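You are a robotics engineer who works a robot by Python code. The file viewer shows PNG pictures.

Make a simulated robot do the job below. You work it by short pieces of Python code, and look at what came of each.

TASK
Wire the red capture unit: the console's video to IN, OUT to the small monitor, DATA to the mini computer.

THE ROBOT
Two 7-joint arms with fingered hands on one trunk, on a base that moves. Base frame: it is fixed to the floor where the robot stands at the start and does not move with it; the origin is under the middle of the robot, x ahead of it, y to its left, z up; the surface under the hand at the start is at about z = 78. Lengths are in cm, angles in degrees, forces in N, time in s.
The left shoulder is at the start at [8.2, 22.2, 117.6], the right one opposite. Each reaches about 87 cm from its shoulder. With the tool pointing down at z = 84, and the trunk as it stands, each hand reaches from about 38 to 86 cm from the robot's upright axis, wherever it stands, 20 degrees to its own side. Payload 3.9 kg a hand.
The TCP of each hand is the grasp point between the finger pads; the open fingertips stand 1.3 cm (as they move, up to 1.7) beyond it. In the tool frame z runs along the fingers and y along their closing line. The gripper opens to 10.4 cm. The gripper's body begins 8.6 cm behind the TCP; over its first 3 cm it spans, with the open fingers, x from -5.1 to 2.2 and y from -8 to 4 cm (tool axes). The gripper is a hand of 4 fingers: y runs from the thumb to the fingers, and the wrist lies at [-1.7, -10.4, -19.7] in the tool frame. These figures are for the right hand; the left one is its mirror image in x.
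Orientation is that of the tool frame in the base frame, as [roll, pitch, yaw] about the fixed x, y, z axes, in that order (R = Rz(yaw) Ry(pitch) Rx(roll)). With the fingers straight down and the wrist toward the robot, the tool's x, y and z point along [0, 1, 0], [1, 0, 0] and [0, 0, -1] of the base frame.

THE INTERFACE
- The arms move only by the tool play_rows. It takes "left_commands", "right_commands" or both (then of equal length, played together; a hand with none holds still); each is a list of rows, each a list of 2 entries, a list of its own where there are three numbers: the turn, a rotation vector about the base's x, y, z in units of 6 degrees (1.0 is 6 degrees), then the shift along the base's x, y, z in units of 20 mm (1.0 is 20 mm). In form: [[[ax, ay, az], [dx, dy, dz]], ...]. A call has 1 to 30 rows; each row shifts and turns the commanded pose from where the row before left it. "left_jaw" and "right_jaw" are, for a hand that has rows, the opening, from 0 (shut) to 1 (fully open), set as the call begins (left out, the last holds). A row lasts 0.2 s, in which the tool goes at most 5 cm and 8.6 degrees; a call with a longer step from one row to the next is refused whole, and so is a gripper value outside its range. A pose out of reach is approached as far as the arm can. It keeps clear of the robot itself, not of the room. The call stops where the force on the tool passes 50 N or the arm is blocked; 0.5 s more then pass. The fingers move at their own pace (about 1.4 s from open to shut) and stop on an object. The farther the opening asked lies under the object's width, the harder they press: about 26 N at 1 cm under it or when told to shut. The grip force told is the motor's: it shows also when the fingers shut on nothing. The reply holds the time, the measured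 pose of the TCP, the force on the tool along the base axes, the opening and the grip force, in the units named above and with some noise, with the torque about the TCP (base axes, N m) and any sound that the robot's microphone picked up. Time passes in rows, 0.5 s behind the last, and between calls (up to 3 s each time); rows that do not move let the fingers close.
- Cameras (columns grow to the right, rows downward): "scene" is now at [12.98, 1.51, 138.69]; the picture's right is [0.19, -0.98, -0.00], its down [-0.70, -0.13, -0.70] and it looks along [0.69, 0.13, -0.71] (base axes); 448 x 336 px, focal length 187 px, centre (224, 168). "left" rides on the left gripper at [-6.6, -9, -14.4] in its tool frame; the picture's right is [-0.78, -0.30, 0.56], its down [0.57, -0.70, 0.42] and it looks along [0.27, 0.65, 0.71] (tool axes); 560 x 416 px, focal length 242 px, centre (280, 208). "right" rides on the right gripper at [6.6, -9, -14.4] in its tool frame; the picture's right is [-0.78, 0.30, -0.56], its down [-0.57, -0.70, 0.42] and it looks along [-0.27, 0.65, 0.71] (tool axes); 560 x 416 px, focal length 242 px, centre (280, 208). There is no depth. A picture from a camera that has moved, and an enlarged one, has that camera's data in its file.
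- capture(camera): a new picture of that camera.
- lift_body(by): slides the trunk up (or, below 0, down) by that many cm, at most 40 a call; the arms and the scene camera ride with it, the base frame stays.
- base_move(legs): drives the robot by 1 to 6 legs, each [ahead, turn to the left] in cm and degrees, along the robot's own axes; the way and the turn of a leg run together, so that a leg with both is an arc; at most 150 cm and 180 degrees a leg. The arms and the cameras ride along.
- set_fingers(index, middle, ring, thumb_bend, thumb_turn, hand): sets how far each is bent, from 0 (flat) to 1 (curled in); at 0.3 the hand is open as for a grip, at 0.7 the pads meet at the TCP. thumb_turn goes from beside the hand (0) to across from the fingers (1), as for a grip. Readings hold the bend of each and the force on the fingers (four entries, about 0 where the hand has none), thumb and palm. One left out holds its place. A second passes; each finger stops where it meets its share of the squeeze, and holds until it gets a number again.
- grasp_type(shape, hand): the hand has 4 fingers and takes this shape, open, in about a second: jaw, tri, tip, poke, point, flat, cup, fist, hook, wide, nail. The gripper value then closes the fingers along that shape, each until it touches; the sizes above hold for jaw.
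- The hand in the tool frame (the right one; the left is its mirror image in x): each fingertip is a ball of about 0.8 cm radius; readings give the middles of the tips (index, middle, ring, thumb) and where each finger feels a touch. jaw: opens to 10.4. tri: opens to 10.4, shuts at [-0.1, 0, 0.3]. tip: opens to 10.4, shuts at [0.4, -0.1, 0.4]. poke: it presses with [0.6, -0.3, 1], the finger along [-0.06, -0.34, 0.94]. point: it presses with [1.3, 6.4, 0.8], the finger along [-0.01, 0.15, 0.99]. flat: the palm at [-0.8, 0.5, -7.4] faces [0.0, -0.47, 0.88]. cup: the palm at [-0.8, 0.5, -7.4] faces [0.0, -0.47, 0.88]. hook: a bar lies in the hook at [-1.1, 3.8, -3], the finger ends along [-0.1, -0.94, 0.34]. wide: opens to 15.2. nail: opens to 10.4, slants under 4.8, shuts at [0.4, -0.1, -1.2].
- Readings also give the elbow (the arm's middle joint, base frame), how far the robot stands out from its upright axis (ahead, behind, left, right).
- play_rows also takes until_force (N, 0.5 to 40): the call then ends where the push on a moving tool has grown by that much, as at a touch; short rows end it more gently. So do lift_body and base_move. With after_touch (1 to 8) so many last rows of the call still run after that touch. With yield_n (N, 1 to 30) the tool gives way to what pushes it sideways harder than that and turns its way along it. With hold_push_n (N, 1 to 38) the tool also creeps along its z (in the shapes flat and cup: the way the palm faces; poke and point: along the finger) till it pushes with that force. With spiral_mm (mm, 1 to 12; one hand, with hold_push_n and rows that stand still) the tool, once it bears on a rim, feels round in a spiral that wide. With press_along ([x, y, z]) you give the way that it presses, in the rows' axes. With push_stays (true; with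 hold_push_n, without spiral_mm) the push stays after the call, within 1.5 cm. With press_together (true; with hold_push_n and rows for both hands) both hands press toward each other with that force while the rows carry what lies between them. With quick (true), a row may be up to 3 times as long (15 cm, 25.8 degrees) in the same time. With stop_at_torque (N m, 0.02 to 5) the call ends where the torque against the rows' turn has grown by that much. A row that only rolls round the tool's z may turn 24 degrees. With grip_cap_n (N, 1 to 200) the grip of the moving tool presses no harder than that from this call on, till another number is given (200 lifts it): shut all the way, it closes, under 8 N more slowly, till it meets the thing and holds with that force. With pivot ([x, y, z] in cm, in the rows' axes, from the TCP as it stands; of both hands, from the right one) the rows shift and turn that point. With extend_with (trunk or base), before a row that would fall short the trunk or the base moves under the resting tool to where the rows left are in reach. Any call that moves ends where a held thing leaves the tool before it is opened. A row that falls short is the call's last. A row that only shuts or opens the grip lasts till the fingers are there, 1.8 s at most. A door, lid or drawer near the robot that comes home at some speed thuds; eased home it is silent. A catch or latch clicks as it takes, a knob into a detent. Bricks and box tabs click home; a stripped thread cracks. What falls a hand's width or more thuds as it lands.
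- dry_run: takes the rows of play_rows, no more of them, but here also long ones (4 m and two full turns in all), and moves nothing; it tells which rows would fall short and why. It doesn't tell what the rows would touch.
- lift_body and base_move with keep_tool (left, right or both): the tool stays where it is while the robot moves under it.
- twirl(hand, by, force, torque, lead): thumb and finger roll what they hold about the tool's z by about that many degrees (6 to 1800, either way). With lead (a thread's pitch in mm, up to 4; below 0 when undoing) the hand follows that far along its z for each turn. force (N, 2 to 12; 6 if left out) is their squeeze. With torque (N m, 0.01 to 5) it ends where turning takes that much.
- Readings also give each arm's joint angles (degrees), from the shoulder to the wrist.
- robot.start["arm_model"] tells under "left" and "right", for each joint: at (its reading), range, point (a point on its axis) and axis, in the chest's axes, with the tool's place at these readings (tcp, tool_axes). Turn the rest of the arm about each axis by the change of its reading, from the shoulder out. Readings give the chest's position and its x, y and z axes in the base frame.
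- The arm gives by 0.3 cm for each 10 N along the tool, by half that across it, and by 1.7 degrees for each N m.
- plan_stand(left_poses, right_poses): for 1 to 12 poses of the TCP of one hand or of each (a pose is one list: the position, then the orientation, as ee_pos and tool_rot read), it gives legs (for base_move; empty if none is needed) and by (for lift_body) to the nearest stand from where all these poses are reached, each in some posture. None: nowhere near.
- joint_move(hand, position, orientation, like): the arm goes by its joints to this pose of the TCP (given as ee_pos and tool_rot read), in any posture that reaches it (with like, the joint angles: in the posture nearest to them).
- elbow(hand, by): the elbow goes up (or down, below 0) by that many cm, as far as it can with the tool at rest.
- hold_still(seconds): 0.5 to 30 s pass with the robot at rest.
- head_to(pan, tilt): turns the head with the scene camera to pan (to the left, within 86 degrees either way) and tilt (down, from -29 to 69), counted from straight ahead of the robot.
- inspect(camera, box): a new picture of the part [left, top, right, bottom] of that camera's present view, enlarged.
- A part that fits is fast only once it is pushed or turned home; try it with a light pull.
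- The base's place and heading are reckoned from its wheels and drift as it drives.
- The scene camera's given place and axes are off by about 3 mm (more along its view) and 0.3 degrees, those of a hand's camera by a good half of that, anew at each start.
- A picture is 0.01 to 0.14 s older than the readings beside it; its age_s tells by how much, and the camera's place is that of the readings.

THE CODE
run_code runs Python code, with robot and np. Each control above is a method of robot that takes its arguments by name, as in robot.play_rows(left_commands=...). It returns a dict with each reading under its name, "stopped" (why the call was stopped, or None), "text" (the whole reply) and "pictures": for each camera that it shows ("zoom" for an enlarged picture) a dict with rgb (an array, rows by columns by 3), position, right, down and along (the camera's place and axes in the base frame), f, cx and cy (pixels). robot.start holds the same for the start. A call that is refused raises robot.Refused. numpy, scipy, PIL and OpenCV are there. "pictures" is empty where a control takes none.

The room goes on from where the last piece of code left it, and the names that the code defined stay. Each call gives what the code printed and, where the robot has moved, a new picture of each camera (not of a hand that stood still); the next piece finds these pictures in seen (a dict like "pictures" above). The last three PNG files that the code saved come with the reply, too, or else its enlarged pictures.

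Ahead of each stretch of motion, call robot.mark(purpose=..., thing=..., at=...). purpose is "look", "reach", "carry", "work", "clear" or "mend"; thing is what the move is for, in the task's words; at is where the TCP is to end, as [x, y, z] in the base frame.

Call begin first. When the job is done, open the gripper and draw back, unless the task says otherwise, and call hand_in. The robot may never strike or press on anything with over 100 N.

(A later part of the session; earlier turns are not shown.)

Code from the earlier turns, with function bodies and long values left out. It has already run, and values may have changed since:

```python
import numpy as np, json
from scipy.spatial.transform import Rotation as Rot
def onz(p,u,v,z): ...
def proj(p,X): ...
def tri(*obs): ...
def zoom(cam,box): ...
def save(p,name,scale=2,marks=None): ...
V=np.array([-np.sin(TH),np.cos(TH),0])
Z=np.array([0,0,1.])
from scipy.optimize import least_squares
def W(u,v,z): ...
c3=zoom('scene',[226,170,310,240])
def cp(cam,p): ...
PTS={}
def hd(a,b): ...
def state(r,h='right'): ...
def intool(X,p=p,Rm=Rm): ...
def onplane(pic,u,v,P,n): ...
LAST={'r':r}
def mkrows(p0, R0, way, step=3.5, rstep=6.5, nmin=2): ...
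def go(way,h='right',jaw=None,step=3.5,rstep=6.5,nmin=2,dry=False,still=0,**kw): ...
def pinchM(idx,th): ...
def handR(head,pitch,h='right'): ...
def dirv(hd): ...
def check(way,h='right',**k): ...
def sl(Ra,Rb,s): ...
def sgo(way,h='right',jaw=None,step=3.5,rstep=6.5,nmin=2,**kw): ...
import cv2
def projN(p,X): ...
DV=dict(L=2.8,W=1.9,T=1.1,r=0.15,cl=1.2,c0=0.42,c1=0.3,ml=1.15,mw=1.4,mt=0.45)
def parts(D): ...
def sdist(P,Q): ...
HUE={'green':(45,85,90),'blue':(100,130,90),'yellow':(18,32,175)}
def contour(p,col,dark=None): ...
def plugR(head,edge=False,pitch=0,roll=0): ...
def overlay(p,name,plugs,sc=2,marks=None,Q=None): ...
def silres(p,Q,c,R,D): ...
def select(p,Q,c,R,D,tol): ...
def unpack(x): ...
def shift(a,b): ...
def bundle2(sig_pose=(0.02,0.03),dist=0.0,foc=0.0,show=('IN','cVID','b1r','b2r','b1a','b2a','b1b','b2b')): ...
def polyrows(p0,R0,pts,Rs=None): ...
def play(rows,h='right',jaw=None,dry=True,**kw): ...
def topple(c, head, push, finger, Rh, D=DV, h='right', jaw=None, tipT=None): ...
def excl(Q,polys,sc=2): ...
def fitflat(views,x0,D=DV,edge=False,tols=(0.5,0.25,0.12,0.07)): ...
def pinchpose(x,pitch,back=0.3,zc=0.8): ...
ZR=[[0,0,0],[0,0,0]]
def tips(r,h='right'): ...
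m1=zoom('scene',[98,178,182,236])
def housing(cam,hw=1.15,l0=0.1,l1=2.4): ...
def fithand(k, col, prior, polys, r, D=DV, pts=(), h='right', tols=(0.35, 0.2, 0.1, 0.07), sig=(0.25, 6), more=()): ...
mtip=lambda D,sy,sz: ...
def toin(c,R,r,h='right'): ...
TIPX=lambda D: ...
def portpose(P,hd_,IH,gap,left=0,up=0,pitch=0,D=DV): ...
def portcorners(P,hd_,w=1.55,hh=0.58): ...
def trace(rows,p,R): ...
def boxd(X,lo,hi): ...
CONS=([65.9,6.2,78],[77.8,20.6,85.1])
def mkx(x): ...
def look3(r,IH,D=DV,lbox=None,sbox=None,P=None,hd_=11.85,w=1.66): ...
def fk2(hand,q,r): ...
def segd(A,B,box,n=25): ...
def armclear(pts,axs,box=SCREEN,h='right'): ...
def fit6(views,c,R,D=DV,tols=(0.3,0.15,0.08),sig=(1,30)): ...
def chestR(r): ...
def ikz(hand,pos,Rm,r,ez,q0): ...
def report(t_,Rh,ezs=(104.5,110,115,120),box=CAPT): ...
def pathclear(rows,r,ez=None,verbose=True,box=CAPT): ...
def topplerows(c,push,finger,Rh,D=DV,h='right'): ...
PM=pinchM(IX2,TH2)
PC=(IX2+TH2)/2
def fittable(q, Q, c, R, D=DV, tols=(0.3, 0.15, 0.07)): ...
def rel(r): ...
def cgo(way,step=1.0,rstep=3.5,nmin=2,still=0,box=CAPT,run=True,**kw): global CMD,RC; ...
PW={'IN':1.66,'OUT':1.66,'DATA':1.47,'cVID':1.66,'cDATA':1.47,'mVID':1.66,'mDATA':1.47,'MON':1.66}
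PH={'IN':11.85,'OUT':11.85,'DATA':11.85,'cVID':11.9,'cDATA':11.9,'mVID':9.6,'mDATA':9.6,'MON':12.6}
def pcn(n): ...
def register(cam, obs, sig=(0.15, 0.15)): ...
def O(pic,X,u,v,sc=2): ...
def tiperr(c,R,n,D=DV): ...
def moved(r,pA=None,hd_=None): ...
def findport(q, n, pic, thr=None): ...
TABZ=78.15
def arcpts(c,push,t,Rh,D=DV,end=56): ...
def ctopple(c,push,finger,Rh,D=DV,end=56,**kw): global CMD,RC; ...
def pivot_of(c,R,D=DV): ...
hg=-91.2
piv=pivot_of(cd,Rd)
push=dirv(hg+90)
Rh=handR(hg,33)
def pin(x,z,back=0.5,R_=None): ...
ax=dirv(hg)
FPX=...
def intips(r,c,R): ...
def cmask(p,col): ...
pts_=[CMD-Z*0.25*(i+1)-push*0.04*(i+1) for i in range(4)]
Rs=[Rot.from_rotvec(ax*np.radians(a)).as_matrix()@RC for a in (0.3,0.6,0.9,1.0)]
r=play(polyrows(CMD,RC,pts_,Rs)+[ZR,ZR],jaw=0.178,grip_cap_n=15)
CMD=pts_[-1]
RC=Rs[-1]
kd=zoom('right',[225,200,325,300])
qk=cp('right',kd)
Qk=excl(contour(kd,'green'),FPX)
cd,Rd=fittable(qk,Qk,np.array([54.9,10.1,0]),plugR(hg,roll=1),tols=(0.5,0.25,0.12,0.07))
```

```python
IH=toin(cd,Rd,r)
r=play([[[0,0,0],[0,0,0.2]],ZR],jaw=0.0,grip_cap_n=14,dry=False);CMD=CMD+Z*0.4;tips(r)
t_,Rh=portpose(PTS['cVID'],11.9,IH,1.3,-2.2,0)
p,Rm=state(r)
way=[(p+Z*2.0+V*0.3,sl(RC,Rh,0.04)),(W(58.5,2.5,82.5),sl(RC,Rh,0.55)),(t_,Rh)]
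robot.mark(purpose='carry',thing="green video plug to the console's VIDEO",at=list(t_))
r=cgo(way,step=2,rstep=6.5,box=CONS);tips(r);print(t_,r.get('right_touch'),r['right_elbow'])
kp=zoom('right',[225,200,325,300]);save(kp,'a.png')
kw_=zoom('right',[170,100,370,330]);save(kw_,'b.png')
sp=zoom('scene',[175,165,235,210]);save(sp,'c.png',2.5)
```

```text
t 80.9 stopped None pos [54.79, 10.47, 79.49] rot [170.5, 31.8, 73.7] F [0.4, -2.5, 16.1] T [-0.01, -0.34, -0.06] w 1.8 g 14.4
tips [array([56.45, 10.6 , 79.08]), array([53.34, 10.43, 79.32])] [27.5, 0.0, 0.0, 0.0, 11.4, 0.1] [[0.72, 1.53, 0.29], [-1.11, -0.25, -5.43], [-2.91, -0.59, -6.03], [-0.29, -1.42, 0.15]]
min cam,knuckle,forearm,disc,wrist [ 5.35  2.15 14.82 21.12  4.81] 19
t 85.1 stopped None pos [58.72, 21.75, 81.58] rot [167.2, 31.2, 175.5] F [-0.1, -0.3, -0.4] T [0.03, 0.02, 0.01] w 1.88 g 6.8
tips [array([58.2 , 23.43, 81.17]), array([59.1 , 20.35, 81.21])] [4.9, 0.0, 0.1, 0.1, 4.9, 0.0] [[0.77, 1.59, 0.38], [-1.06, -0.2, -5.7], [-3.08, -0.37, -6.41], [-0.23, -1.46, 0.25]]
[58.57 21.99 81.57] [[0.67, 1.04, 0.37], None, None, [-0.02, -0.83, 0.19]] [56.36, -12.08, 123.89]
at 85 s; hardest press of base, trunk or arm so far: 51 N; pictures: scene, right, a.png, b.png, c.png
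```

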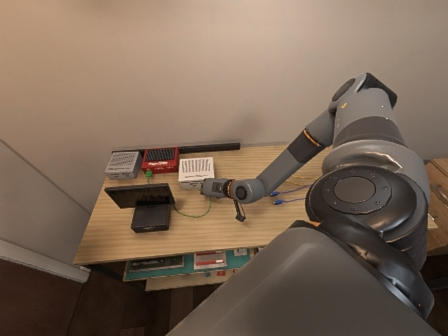

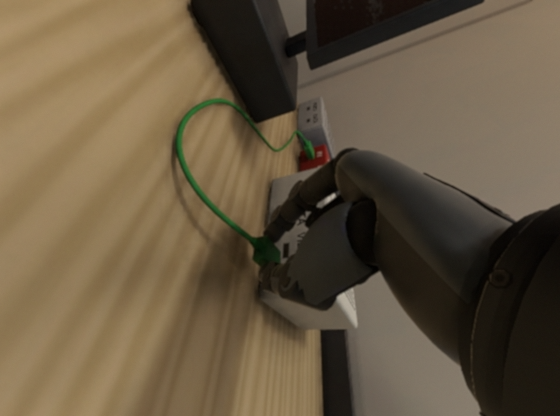

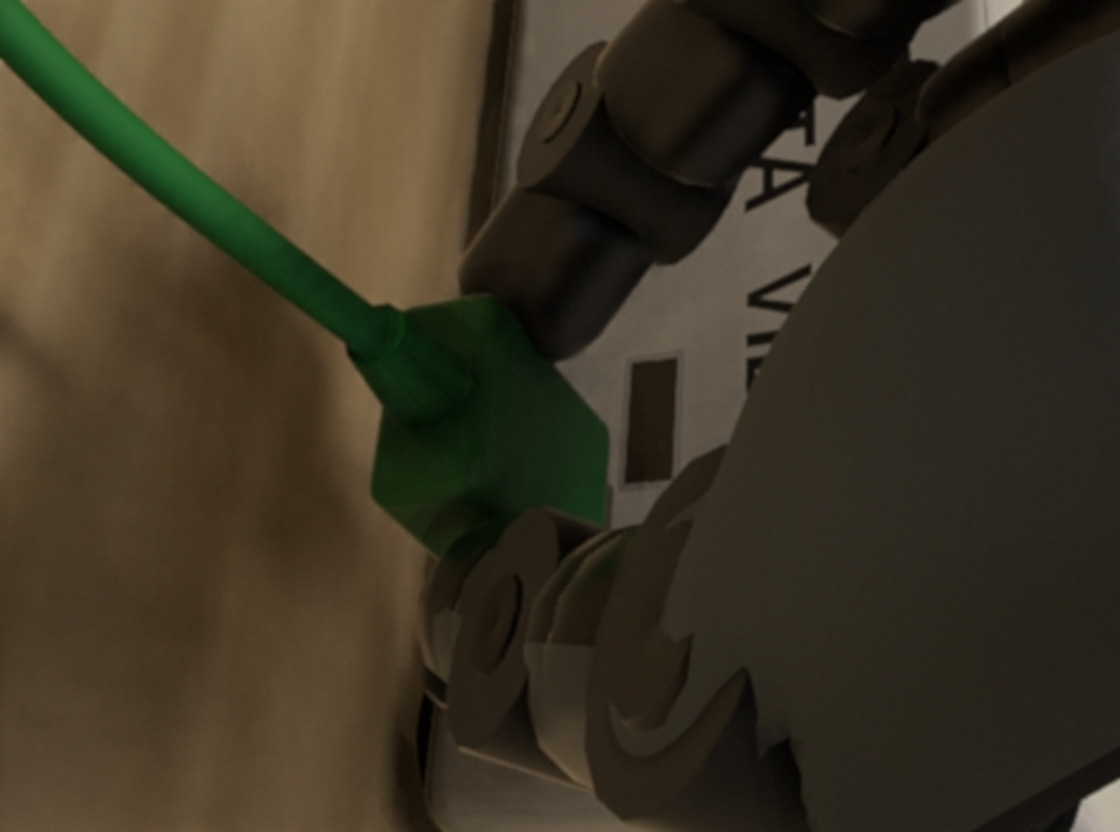

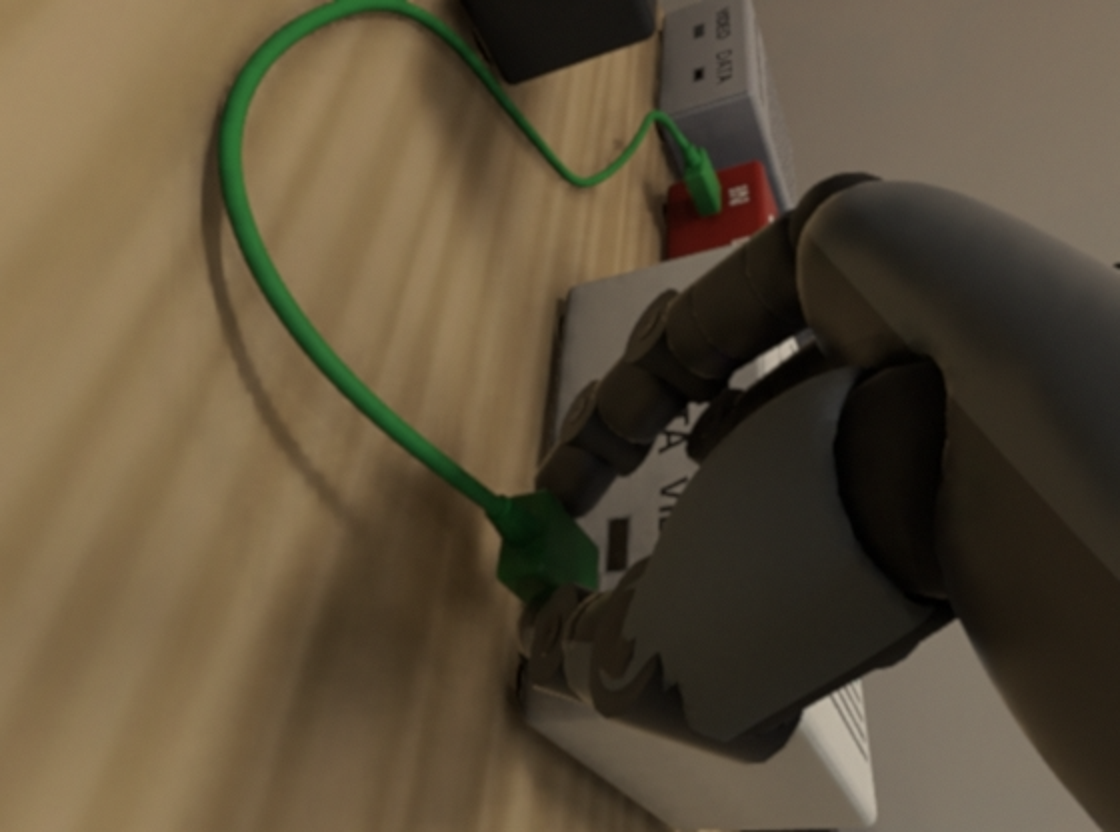

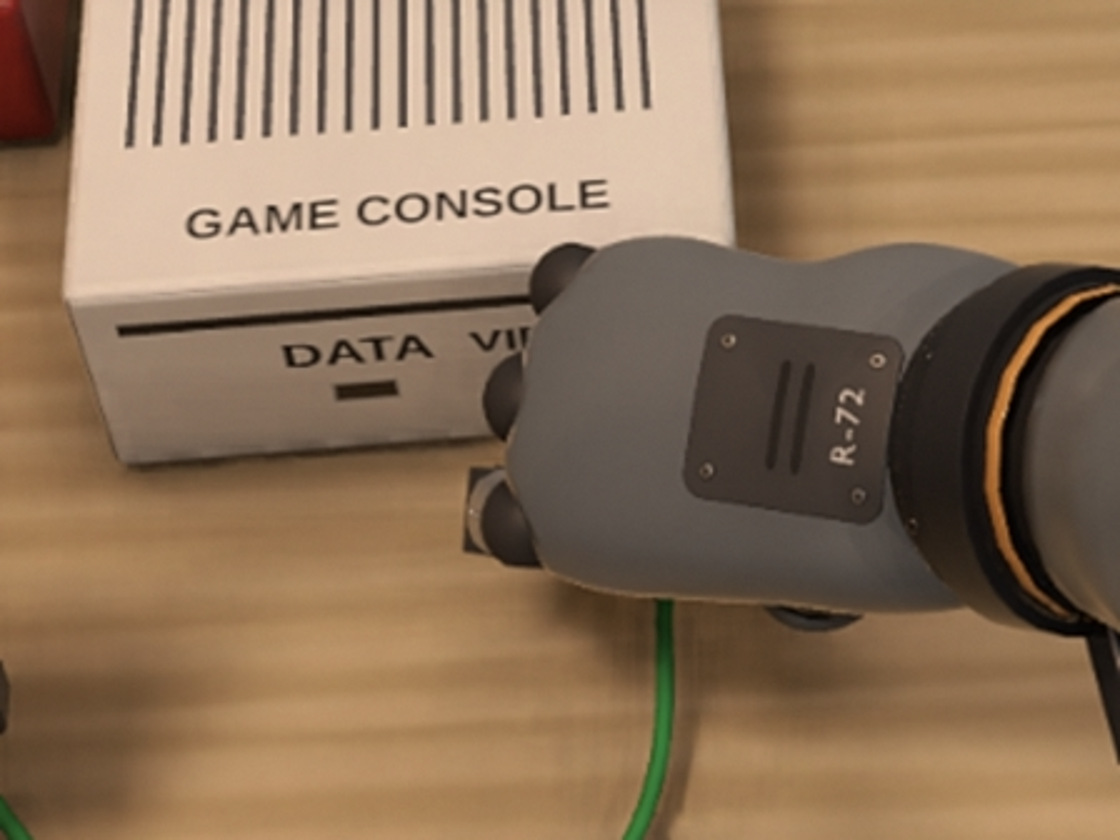

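```python
def fitheld(kp,fr,col,IH,r,polys,D=DV,tols=(0.3,0.15,0.07),sig=(0.15,5)):
    # plug in the registered hand picture; depth held by the fingertips' middle
    q0=cp('right',kp);Q=excl(contour(kp,col),polys);p,Rm=state(r);c0,R0=p+Rm@IH[0],Rm@IH[1]
    mid=np.mean([p+Rm@np.array(r['right_fingertips'][i]) for i in (0,3)]+[p+Rm@np.array(t) for t in r['right_touch'] if t is not None],0)
    mk=lambda x:(c0+x[:3],Rot.from_rotvec(np.radians(x[3:6])).as_matrix()@R0,D);x=np.zeros(6)
    for tol in tols:
        QQ=select(q0,Q,*mk(x),tol)
        f=lambda x:np.r_[silres(q0,QQ,*mk(x))/0.02*np.sqrt(25/max(25,len(QQ))),x/np.repeat(sig,3),(mid-mk(x)[0])@mk(x)[1][:,1]/0.08]
        s_=least_squares(f,x,loss='soft_l1',x_scale=[1,1,1,20,20,20],max_nfev=30);x=s_.x
    c,R,_=mk(x);intips(r,c,R);IHn=toin(c,R,r)
    q=fr(kp);M0=np.c_[q0['right'],q0['down'],q0['along']];M=np.c_[q['right'],q['down'],q['along']];T=M@M0.T
    c=q['position']+T@(c-q0['position']);R=T@R
    print('dx',x,'sd',np.sqrt(np.diag(np.linalg.inv(s_.jac.T@s_.jac))),'hpr',Rot.from_matrix(R).as_euler('ZYX',degrees=True)*[1,-1,1]);return c,R,Q,IHn
fr=register('right',findport(cp('right',kp),'cVID',kp))
FP2=[[(495,285),(460,200),(700,200),(600,370),(550,372),(505,315)],[(430,560),(440,540),(480,520),(540,497),(600,515),(700,430),(1120,430),(1120,832),(400,832)]]
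c6,R6,Qk,IH=fitheld(kp,fr,'green',IH,r,FP2);e=tiperr(c6,R6,'cVID')
overlay(fr(kp),'a.png',[(c6,R6,DV)],Q=Qk,marks=pcn('cVID'))
```

```text
cVID score 90 shift [ 2.83 -4.17]
right reg [ 0.04 -0.06 -0.06 -0.03  0.01 -0.03] res [-0.1  0.1  0.1 -0.1  0.  -0.1 -0.1  0.1]
tips in plug [array([-0.4 ,  1.45,  0.35]), array([-0.12, -1.75,  0.29])] touch [array([-0.41,  0.89,  0.29]), array([-0.23, -1.1 ,  0.37])]
dx [-0.05  0.3   0.05 -2.01 -1.48 -0.61] sd [0.08 0.08 0.05 0.97 0.56 0.54] hpr [11.35  1.24 -1.96]
tip ahead,left,up [-1.16 -2.25  0.04]
at 85 s; hardest press of base, trunk or arm so far: 51 N; pictures: a.png
```

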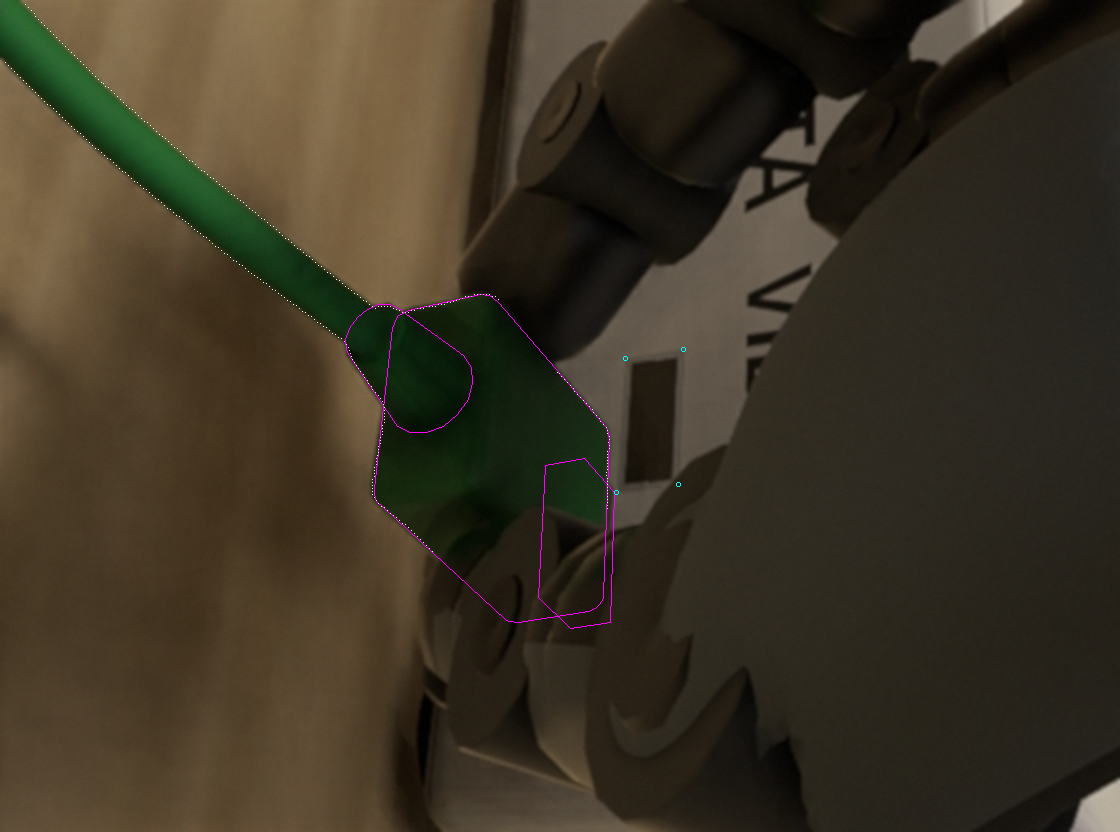

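```python
def align(c,R,n,gap,D=DV,rot=True,**kw):
    # c,R: plug pose (registered) at this standstill; returns a function giving the tip error from later readings
    p,Rm=state(LAST['r']);ih=(Rm.T@(c-p),Rm.T@R)
    t_,Rh=portpose(PTS[n],PH[n],ih,gap,D=D)
    if not rot: t_=t_+Rh@(ih[0]+ih[1][:,0]*TIPX(D))-Rm@(ih[0]+ih[1][:,0]*TIPX(D));Rh=Rm
    r=cgo([(CMD+t_-p,Rh@Rm.T@RC)],step=0.7,rstep=2,**kw)
    def err(r):
        p,Rm=state(r);return tiperr(p+Rm@ih[0],Rm@ih[1],n,D)
    return r,err
d=dirv(11.9);lf=dirv(101.9)
r,err=align(c6,R6,'cVID',0.4,box=CONS);e=err(r);tips(r)
kp2=zoom('right',[225,200,325,300]);save(kp2,'a.png')
sp=zoom('scene',[175,165,235,210]);save(sp,'c.png',2.5)
```

```text
min cam,knuckle,forearm,disc,wrist [19.21  1.45 23.77 27.89 16.12] 6
t 86.6 stopped None pos [59.01, 24.13, 81.62] rot [165.4, 29.5, 175.1] F [0.5, -0.5, -0.1] T [0.01, 0.02, -0.04] w 1.93 g 6.6
tip ahead,left,up [-0.4   0.07  0.03]
tips [array([58.47, 25.82, 81.27]), array([59.39, 22.74, 81.2 ])] [4.8, 0.0, 0.0, 0.0, 5.0, 0.0] [[0.77, 1.59, 0.38], [-1.06, -0.2, -5.7], [-3.08, -0.37, -6.41], [-0.23, -1.46, 0.25]]
at 87 s; hardest press of base, trunk or arm so far: 51 N; pictures: scene, right, a.png, c.png
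```

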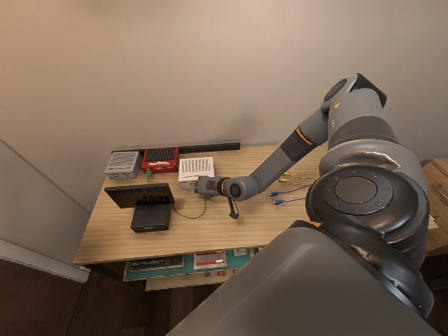

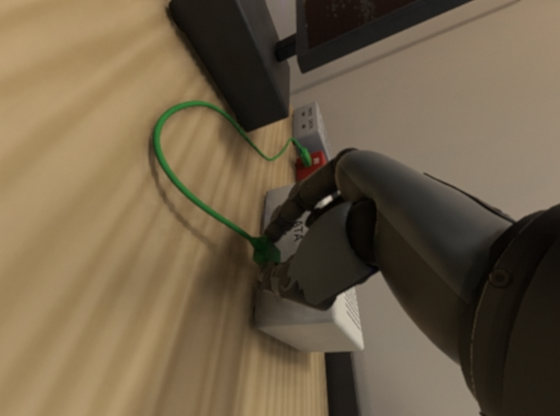

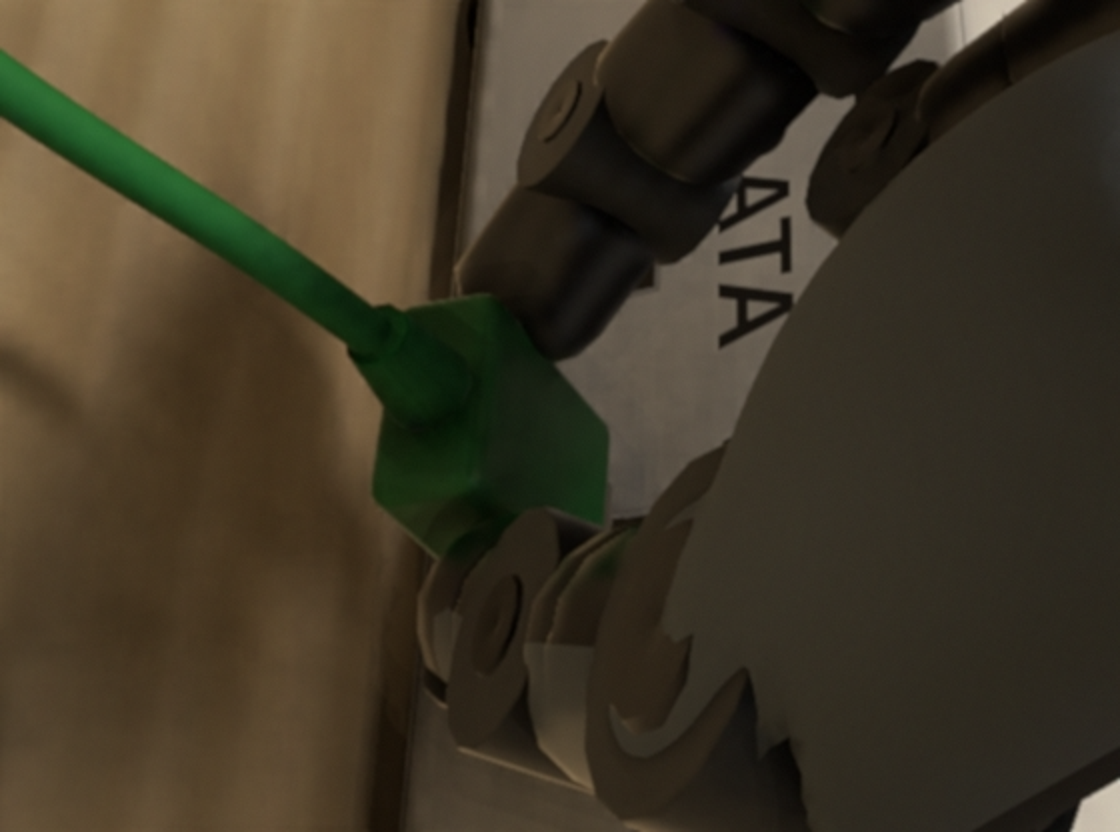

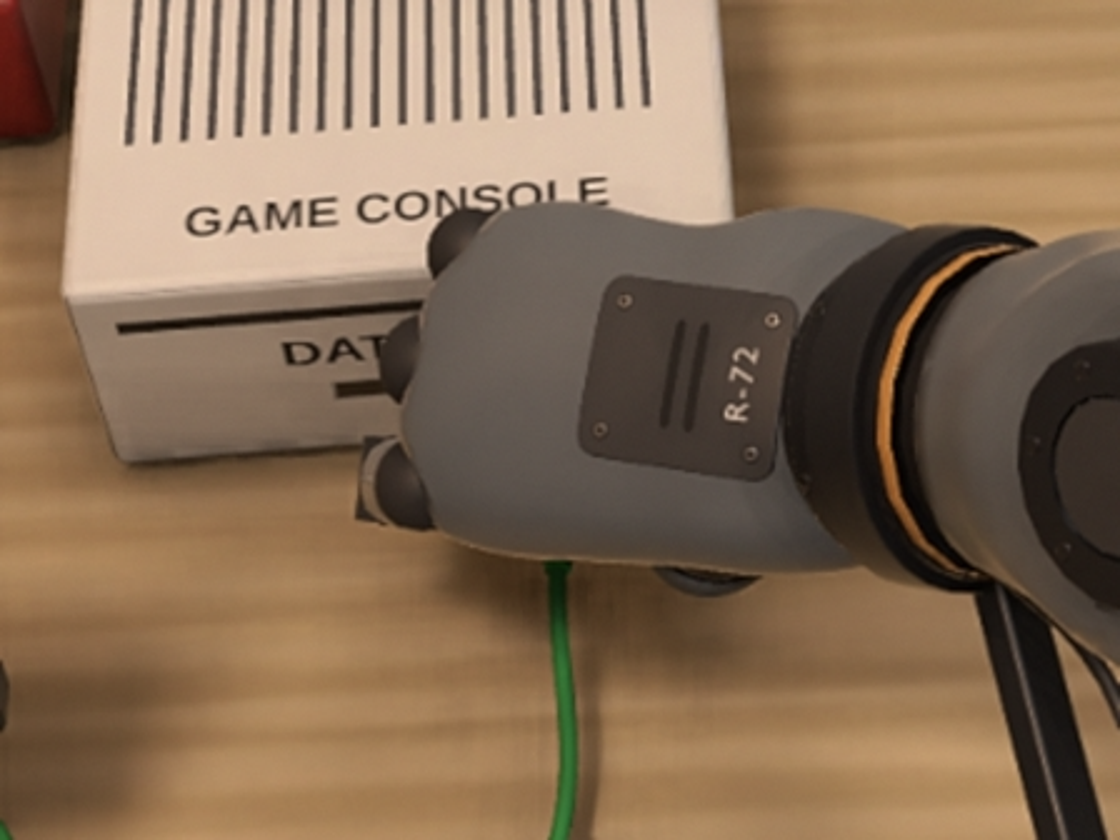

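```python
q=fr(kp2);print('cDATA TR',proj(q,pcn('cDATA')[1])*2,'cVID TL',proj(q,pcn('cVID')[0])*2)
fr2=register('right',[O(kp2,pcn('cDATA')[1],657.5,291)])
c7,R7,Qk,IH=fitheld(kp2,fr2,'green',IH,r,FP2);e=tiperr(c7,R7,'cVID')
overlay(fr2(kp2),'a.png',[(c7,R7,DV)],Q=Qk,marks=list(pcn('cVID'))+list(pcn('cDATA')))
```

```text
cDATA TR [655.95 282.78] cVID TL [655.92 495.08]
right reg [-0.02 -0.01 -0.06 -0.02  0.02  0.  ] res [-0.1  0. ]
tips in plug [array([-0.43,  1.56,  0.46]), array([-0.16, -1.64,  0.4 ])] touch [array([-0.48,  0.92,  0.42]), array([-0.3 , -0.92,  0.44])]
dx [ 0.06 -0.1  -0.11  0.12  0.26  0.11] sd [0.06 0.06 0.04 0.94 0.54 0.53] hpr [11.98 -0.19  0.19]
tip ahead,left,up [-0.42  0.03 -0.08]
at 87 s; hardest press of base, trunk or arm so far: 51 N; pictures: a.png
```

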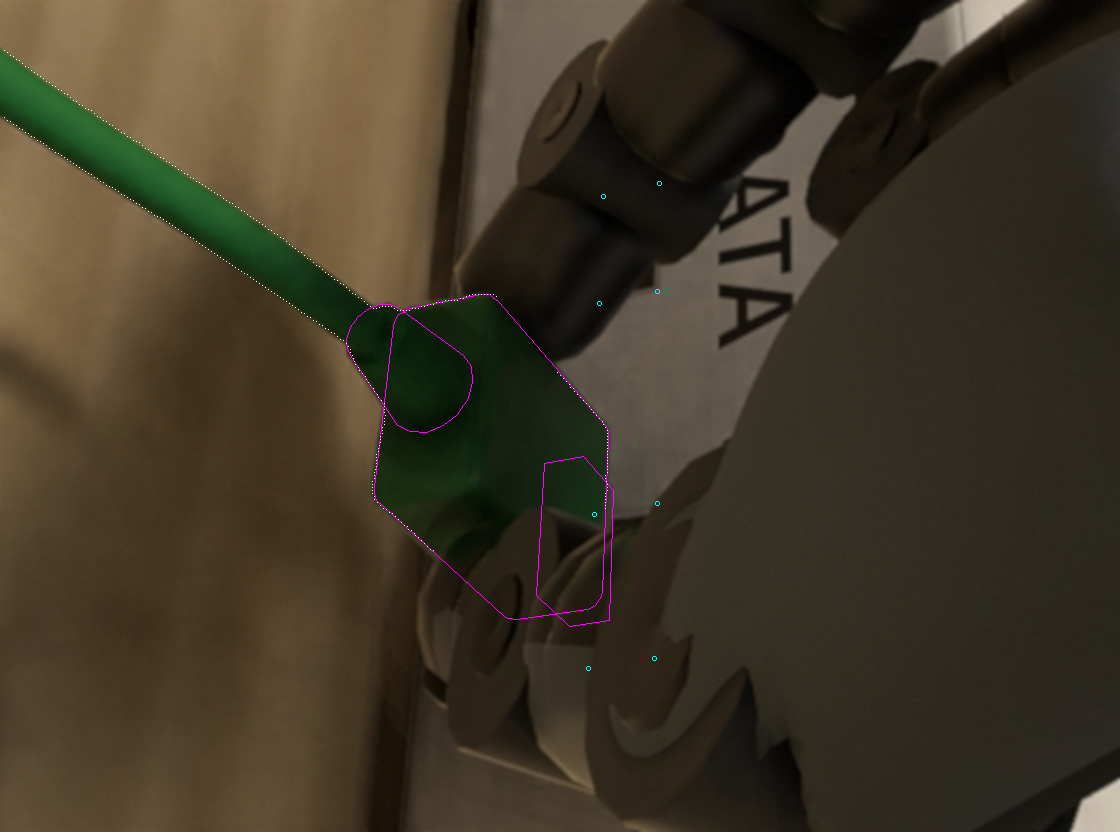

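```python
pA=state(r)[0]
robot.mark(purpose='work',thing="green video plug into the console's VIDEO",at=list(pA+d*1.4))
rows=[[[0,0,0],list((-lf*0.05+d*0.15)/2)]]+[[[0,0,0],list(d*0.13/2)]]*9
r=play(rows,until_force=5);moved(r);err(r);tips(r)
kp2=zoom('right',[225,200,325,300]);save(kp2,'a.png')
```

```text
t 89.1 stopped stopped in row 10 (right hand): the force on the tool changed by as much as was asked; the commanded pose now lies on the row's line, as far along as the tool got pos [59.83, 24.22, 81.68] rot [165.6, 29.4, 175.1] F [-0.8, -2.4, 0.3] T [-0.02, 0.03, -0.01] w 1.65 g 13.2
moved [ 0.82 -0.08  0.06] F [-1.28 -2.18  0.3 ] [11.6, 0.1, 0.0, 0.0, 12.5, 0.0] []
tip ahead,left,up [ 0.42 -0.02  0.08]
tips [array([59.19, 25.65, 81.35]), array([60.23, 22.79, 81.39])] [11.6, 0.1, 0.0, 0.0, 12.5, 0.0] [[0.82, 1.35, 0.26], [-1.06, -0.2, -5.7], [-3.08, -0.37, -6.41], [-0.31, -1.47, 0.15]]
at 89 s; hardest press of base, trunk or arm so far: 51 N; pictures: scene, right, a.png
```

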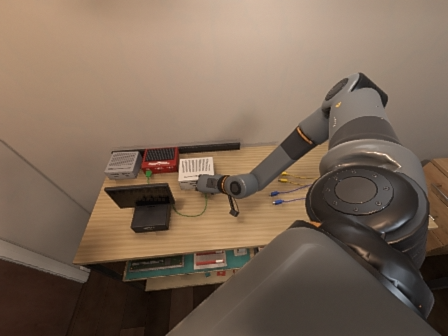

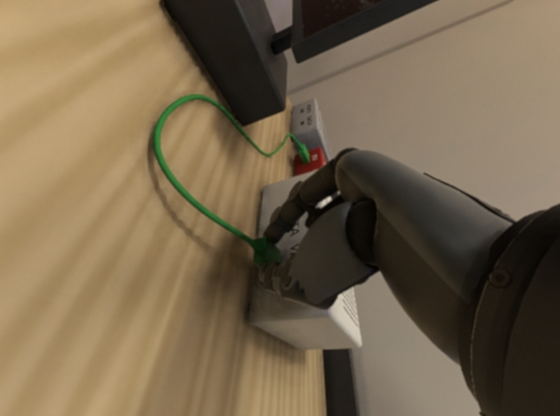

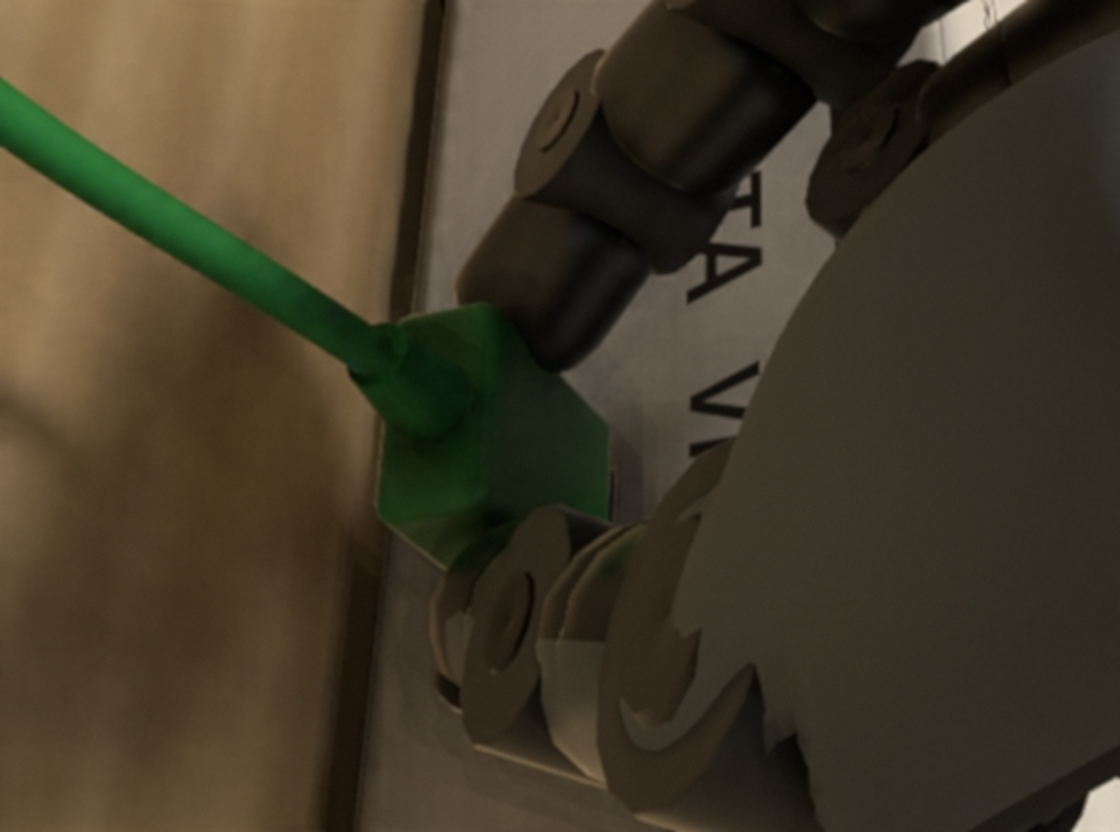

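```python
pA=state(r)[0]
rows=[[[0,0,0],list((-lf*0.1-Z*0.05)/2)]]+[[[0,0,0],list((d*0.15-Z*0.01)/2)]]*13
r=play(rows,until_force=13,jaw=0.0,grip_cap_n=20);moved(r);err(r);tips(r)
kp2=zoom('right',[225,200,325,300]);save(kp2,'a.png')
```

```text
t 92.4 stopped stopped in row 14 (right hand): the force on the tool changed by as much as was asked; the commanded pose now lies on the row's line, as far along as the tool got pos [60.47, 24.48, 81.66] rot [166.0, 28.9, 175.6] F [-4.2, -1.4, 0.1] T [0.02, -0.02, -0.07] w 1.68 g 19.8
moved [ 0.68  0.12 -0.02] F [-4.4 -0.5  0.1] [18.1, 0.0, 0.0, 0.0, 19.0, 0.0] ['heard: snap']
tip ahead,left,up [1.09 0.11 0.04]
tips [array([59.97, 26.12, 81.23]), array([60.83, 23.12, 81.35])] [18.1, 0.0, 0.0, 0.0, 19.0, 0.0] [[0.75, 1.53, 0.46], [-1.06, -0.2, -5.7], [-3.08, -0.37, -6.41], [-0.25, -1.41, 0.16]]
at 92 s; hardest press of base, trunk or arm so far: 51 N; pictures: scene, right, a.png
```

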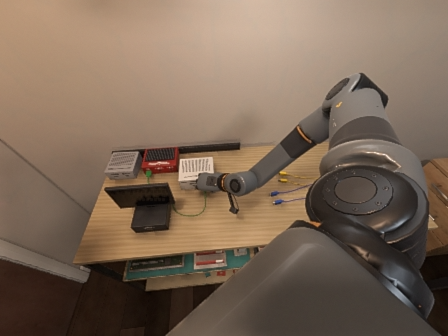

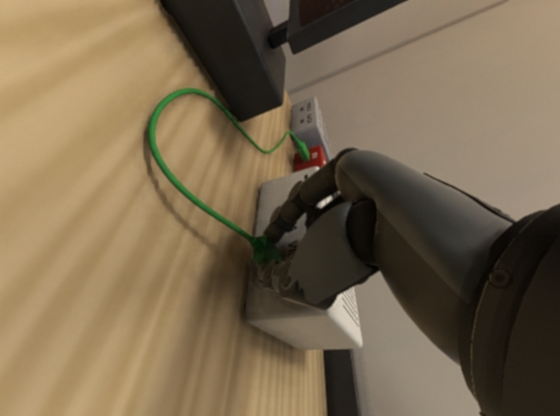

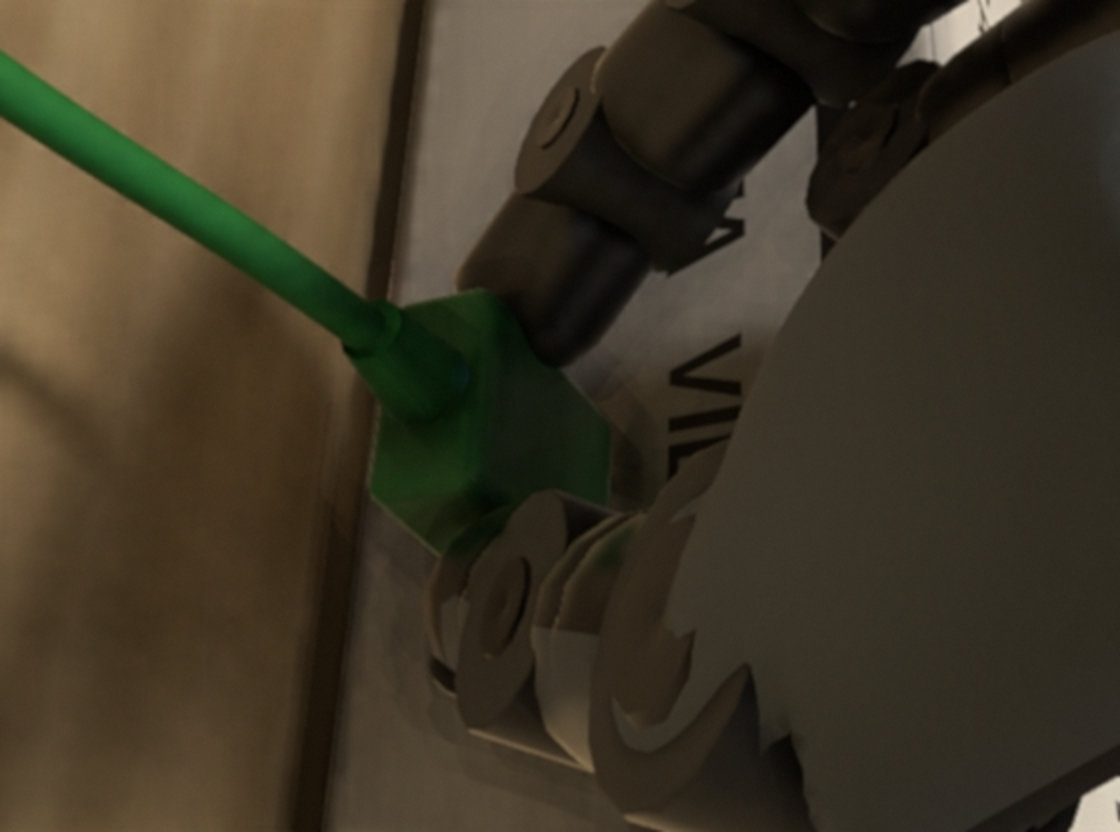

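```python
pA=state(r)[0]
r=play([[[0,0,0],list(-d*0.22/2)]]*3+[ZR,ZR],dry=False);moved(r);err(r)
qa=cp('scene',m1)
A=onz(qa,74/2.5,190/2.5,97.9);B=onz(qa,926/2.5,122/2.5,97.9);print(np.degrees(np.arctan2(*(A-B)[[1,0]]))-90)
A=onz(qa,431/2.5,688/2.5,83.3);B=onz(qa,893/2.5,650/2.5,83.3);print(np.degrees(np.arctan2(*(A-B)[[1,0]]))-90,A,B)
n_=dirv(12.0)
print(onz(qa,692/2.5,716/2.5,80.84),onplane(qa,692/2.5,716/2.5,np.array([40,46.36,80]),n_),onz(cp('scene',c3),289/2.5,664/2.5,80.84),tri((qa,692/2.5,716/2.5),(cp('scene',c3),289/2.5,664/2.5)))
print(r['right_joint angles'],r['right_elbow'])
```

```text
t 93.4 stopped None pos [60.24, 24.32, 81.6] rot [165.5, 29.7, 175.1] F [2.9, 0.0, 1.3] T [0.0, 0.02, -0.04] w 1.52 g 20.1
moved [-0.26 -0.11 -0.06] F [ 3.15 -0.45  1.63] [17.3, 0.0, 0.0, 0.0, 17.8, 0.2] []
tip ahead,left,up [ 0.84 -0.01  0.02]
12.019552413684082
11.421362333007622 [40.   46.37 83.3 ] [42.31 34.97 83.3 ]
[40.91 40.59 80.84] [41.16 40.9  80.14] [40.91 40.61 80.84] (array([40.97, 40.66, 80.69]), [0.0, 0.0])
[61.0, 77.4, -118.7, 106.8, -55.6, -35.8, 111.2] [56.78, -10.94, 123.53]
at 93 s; hardest press of base, trunk or arm so far: 51 N; pictures: scene
```

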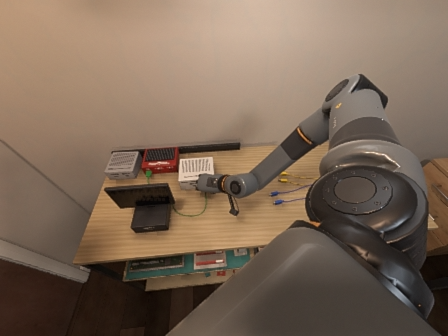

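```python
import inspect as _i
print(PM,PC,DV,PTS,PH,PW)
p=robot.capture(camera='scene')
save(p['pictures']['scene'],'s.png',2)
```

```text
[[ 0.98  0.22 -0.01]
 [-0.22  0.98 -0.02]
 [ 0.    0.02  1.  ]] [ 0.4  -0.1   0.38] {'L': 2.74, 'W': 1.95, 'T': 1.06, 'r': 0.17, 'cl': 1.0, 'c0': 0.41, 'c1': 0.28, 'ml': 0.95, 'mw': 1.38, 'mt': 0.42} {'DATA': array([67.3 , 46.05, 80.85]), 'IN': array([66.31, 50.76, 80.85]), 'OUT': array([68.28, 41.35, 80.84]), 'cDATA': array([61.04, 29.02, 80.75]), 'cVID': array([61.87, 24.91, 80.81]), 'gBL': array([70.64, 35.87, 85.  ]), 'gBR': array([72.99, 24.69, 85.  ]), 'gFL': array([64.03, 34.46, 85.  ]), 'gFR': array([66.4 , 23.29, 84.99]), 'kBL': array([76.88, 54.8 , 83.51]), 'kBR': array([79.61, 41.95, 83.52]), 'kFL': array([69.22, 53.16, 83.51]), 'kFR': array([71.91, 40.32, 83.52]), 'mBL': array([72.27, 68.4 , 83.89]), 'mBR': array([73.81, 58.98, 83.89]), 'mDATA': array([62.93, 59.14, 80.84]), 'mFL': array([65.34, 67.2 , 83.9 ]), 'mFR': array([66.92, 57.82, 83.88]), 'mVID': array([62.13, 63.89, 80.82]), 'sL': array([60.04, 33.9 , 83.66]), 'sR': array([62.54, 21.82, 83.75])} {'IN': 11.85, 'OUT': 11.85, 'DATA': 11.85, 'cVID': 11.9, 'cDATA': 11.9, 'mVID': 9.6, 'mDATA': 9.6, 'MON': 12.6} {'IN': 1.66, 'OUT': 1.66, 'DATA': 1.47, 'cVID': 1.66, 'cDATA': 1.47, 'mVID': 1.66, 'mDATA': 1.47, 'MON': 1.66}
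at 93 s; hardest press of base, trunk or arm so far: 51 N; pictures: s.png
```

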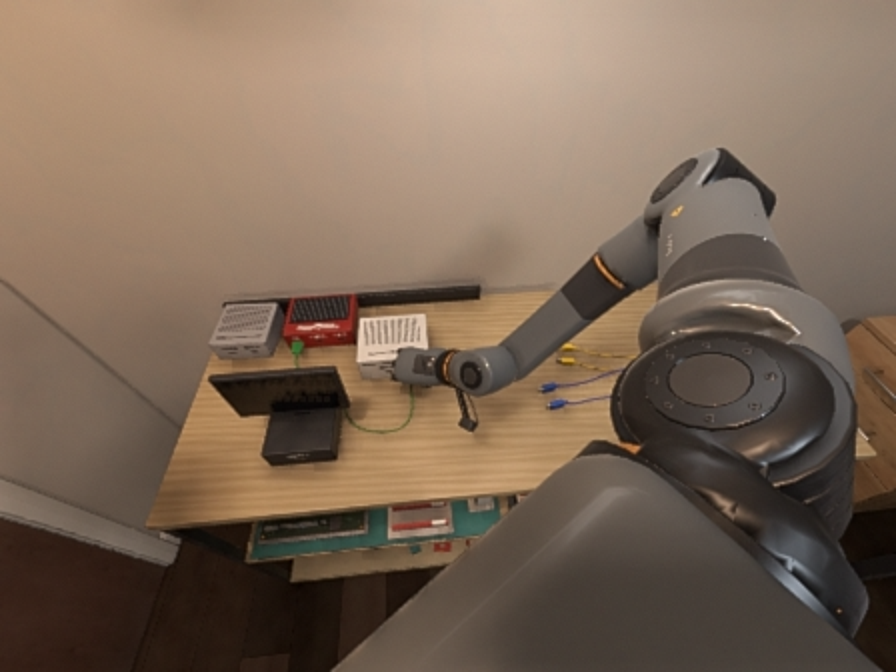

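```python
r=LAST['r'];print(r['text'])
z1=zoom('scene',[258,160,328,212]);save(z1,'a.png',2)
z2=zoom('scene',[120,195,190,247]);save(z2,'b.png',2)
z3=zoom('scene',[100,140,240,245]);save(z3,'c.png',2)
```

```text
time: 93.4
left_ee_pos: [30.1, 64.77, 113.96]
left_tool_rot: [-180.0, 0.0, 134.3]
left_force: [-0.1, 0.0, 1.1]
left_mean force: [0.41, 0.51, 0.2]
left_wrist_torque: [0.02, 0.04, -0.01]
left_width: 10.35
left_gripper_force: 0.1
left_shape: jaw
left_bend: [0.3, 0.3, 0.3, 0.3, 0.98]
left_finger forces: [0.1, 0.0, 0.0, 0.0, 0.1, 0.0]
left_fingertips: [[-1.2, 5.85, 0.3], [1.13, 5.98, 0.38], [3.48, 5.99, -0.04], [-0.02, -6.02, 0.11]]
left_joint angles: [34.1, 27.9, -2.1, 120.6, 26.4, -112.9, 24.5]
left_elbow: [2.48, 49.98, 105.13]
right_ee_pos: [60.24, 24.32, 81.6]
right_tool_rot: [165.5, 29.7, 175.1]
right_force: [2.9, 0.0, 1.3]
right_mean force: [3.17, 0.21, 1.63]
right_wrist_torque: [0.0, 0.02, -0.04]
right_width: 1.52
right_gripper_force: 20.1
right_shape: tip
right_bend: [0.65, 1.0, 1.0, 0.65, 1.0]
right_finger forces: [17.3, 0.0, 0.0, 0.0, 17.8, 0.2]
right_fingertips: [[0.75, 1.53, 0.46], [-1.06, -0.2, -5.7], [-3.08, -0.37, -6.41], [-0.27, -1.27, 0.27]]
right_touch: [[0.66, 1.03, 0.27], -, -, [-0.2, -0.85, 0.22]]
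right_joint angles: [61.0, 77.4, -118.7, 106.8, -55.6, -35.8, 111.2]
right_elbow: [56.78, -10.94, 123.53]
right joints allow a turn about the tool's z of: [200.0, -30.0]
trunk travel left (down, up): [-69.7, 24.3]
robot x, y, heading: [7.1, 6.86, 44.6]
stands out: [64.3, 23.9, 40.7, 55.2]
chest position: [7.34, 7.19, 124.39]
chest axes: [[0.715, 0.6992, -0.0003], [-0.6992, 0.715, 0.0003], [0.0004, 0.0, 1.0]]
head pan, tilt: [-37.9, 50.0]
hardest press of base, trunk or arm so far: 51 N
stops so far: 1
at 93 s; hardest press of base, trunk or arm so far: 51 N; pictures: a.png, b.png, c.png
```

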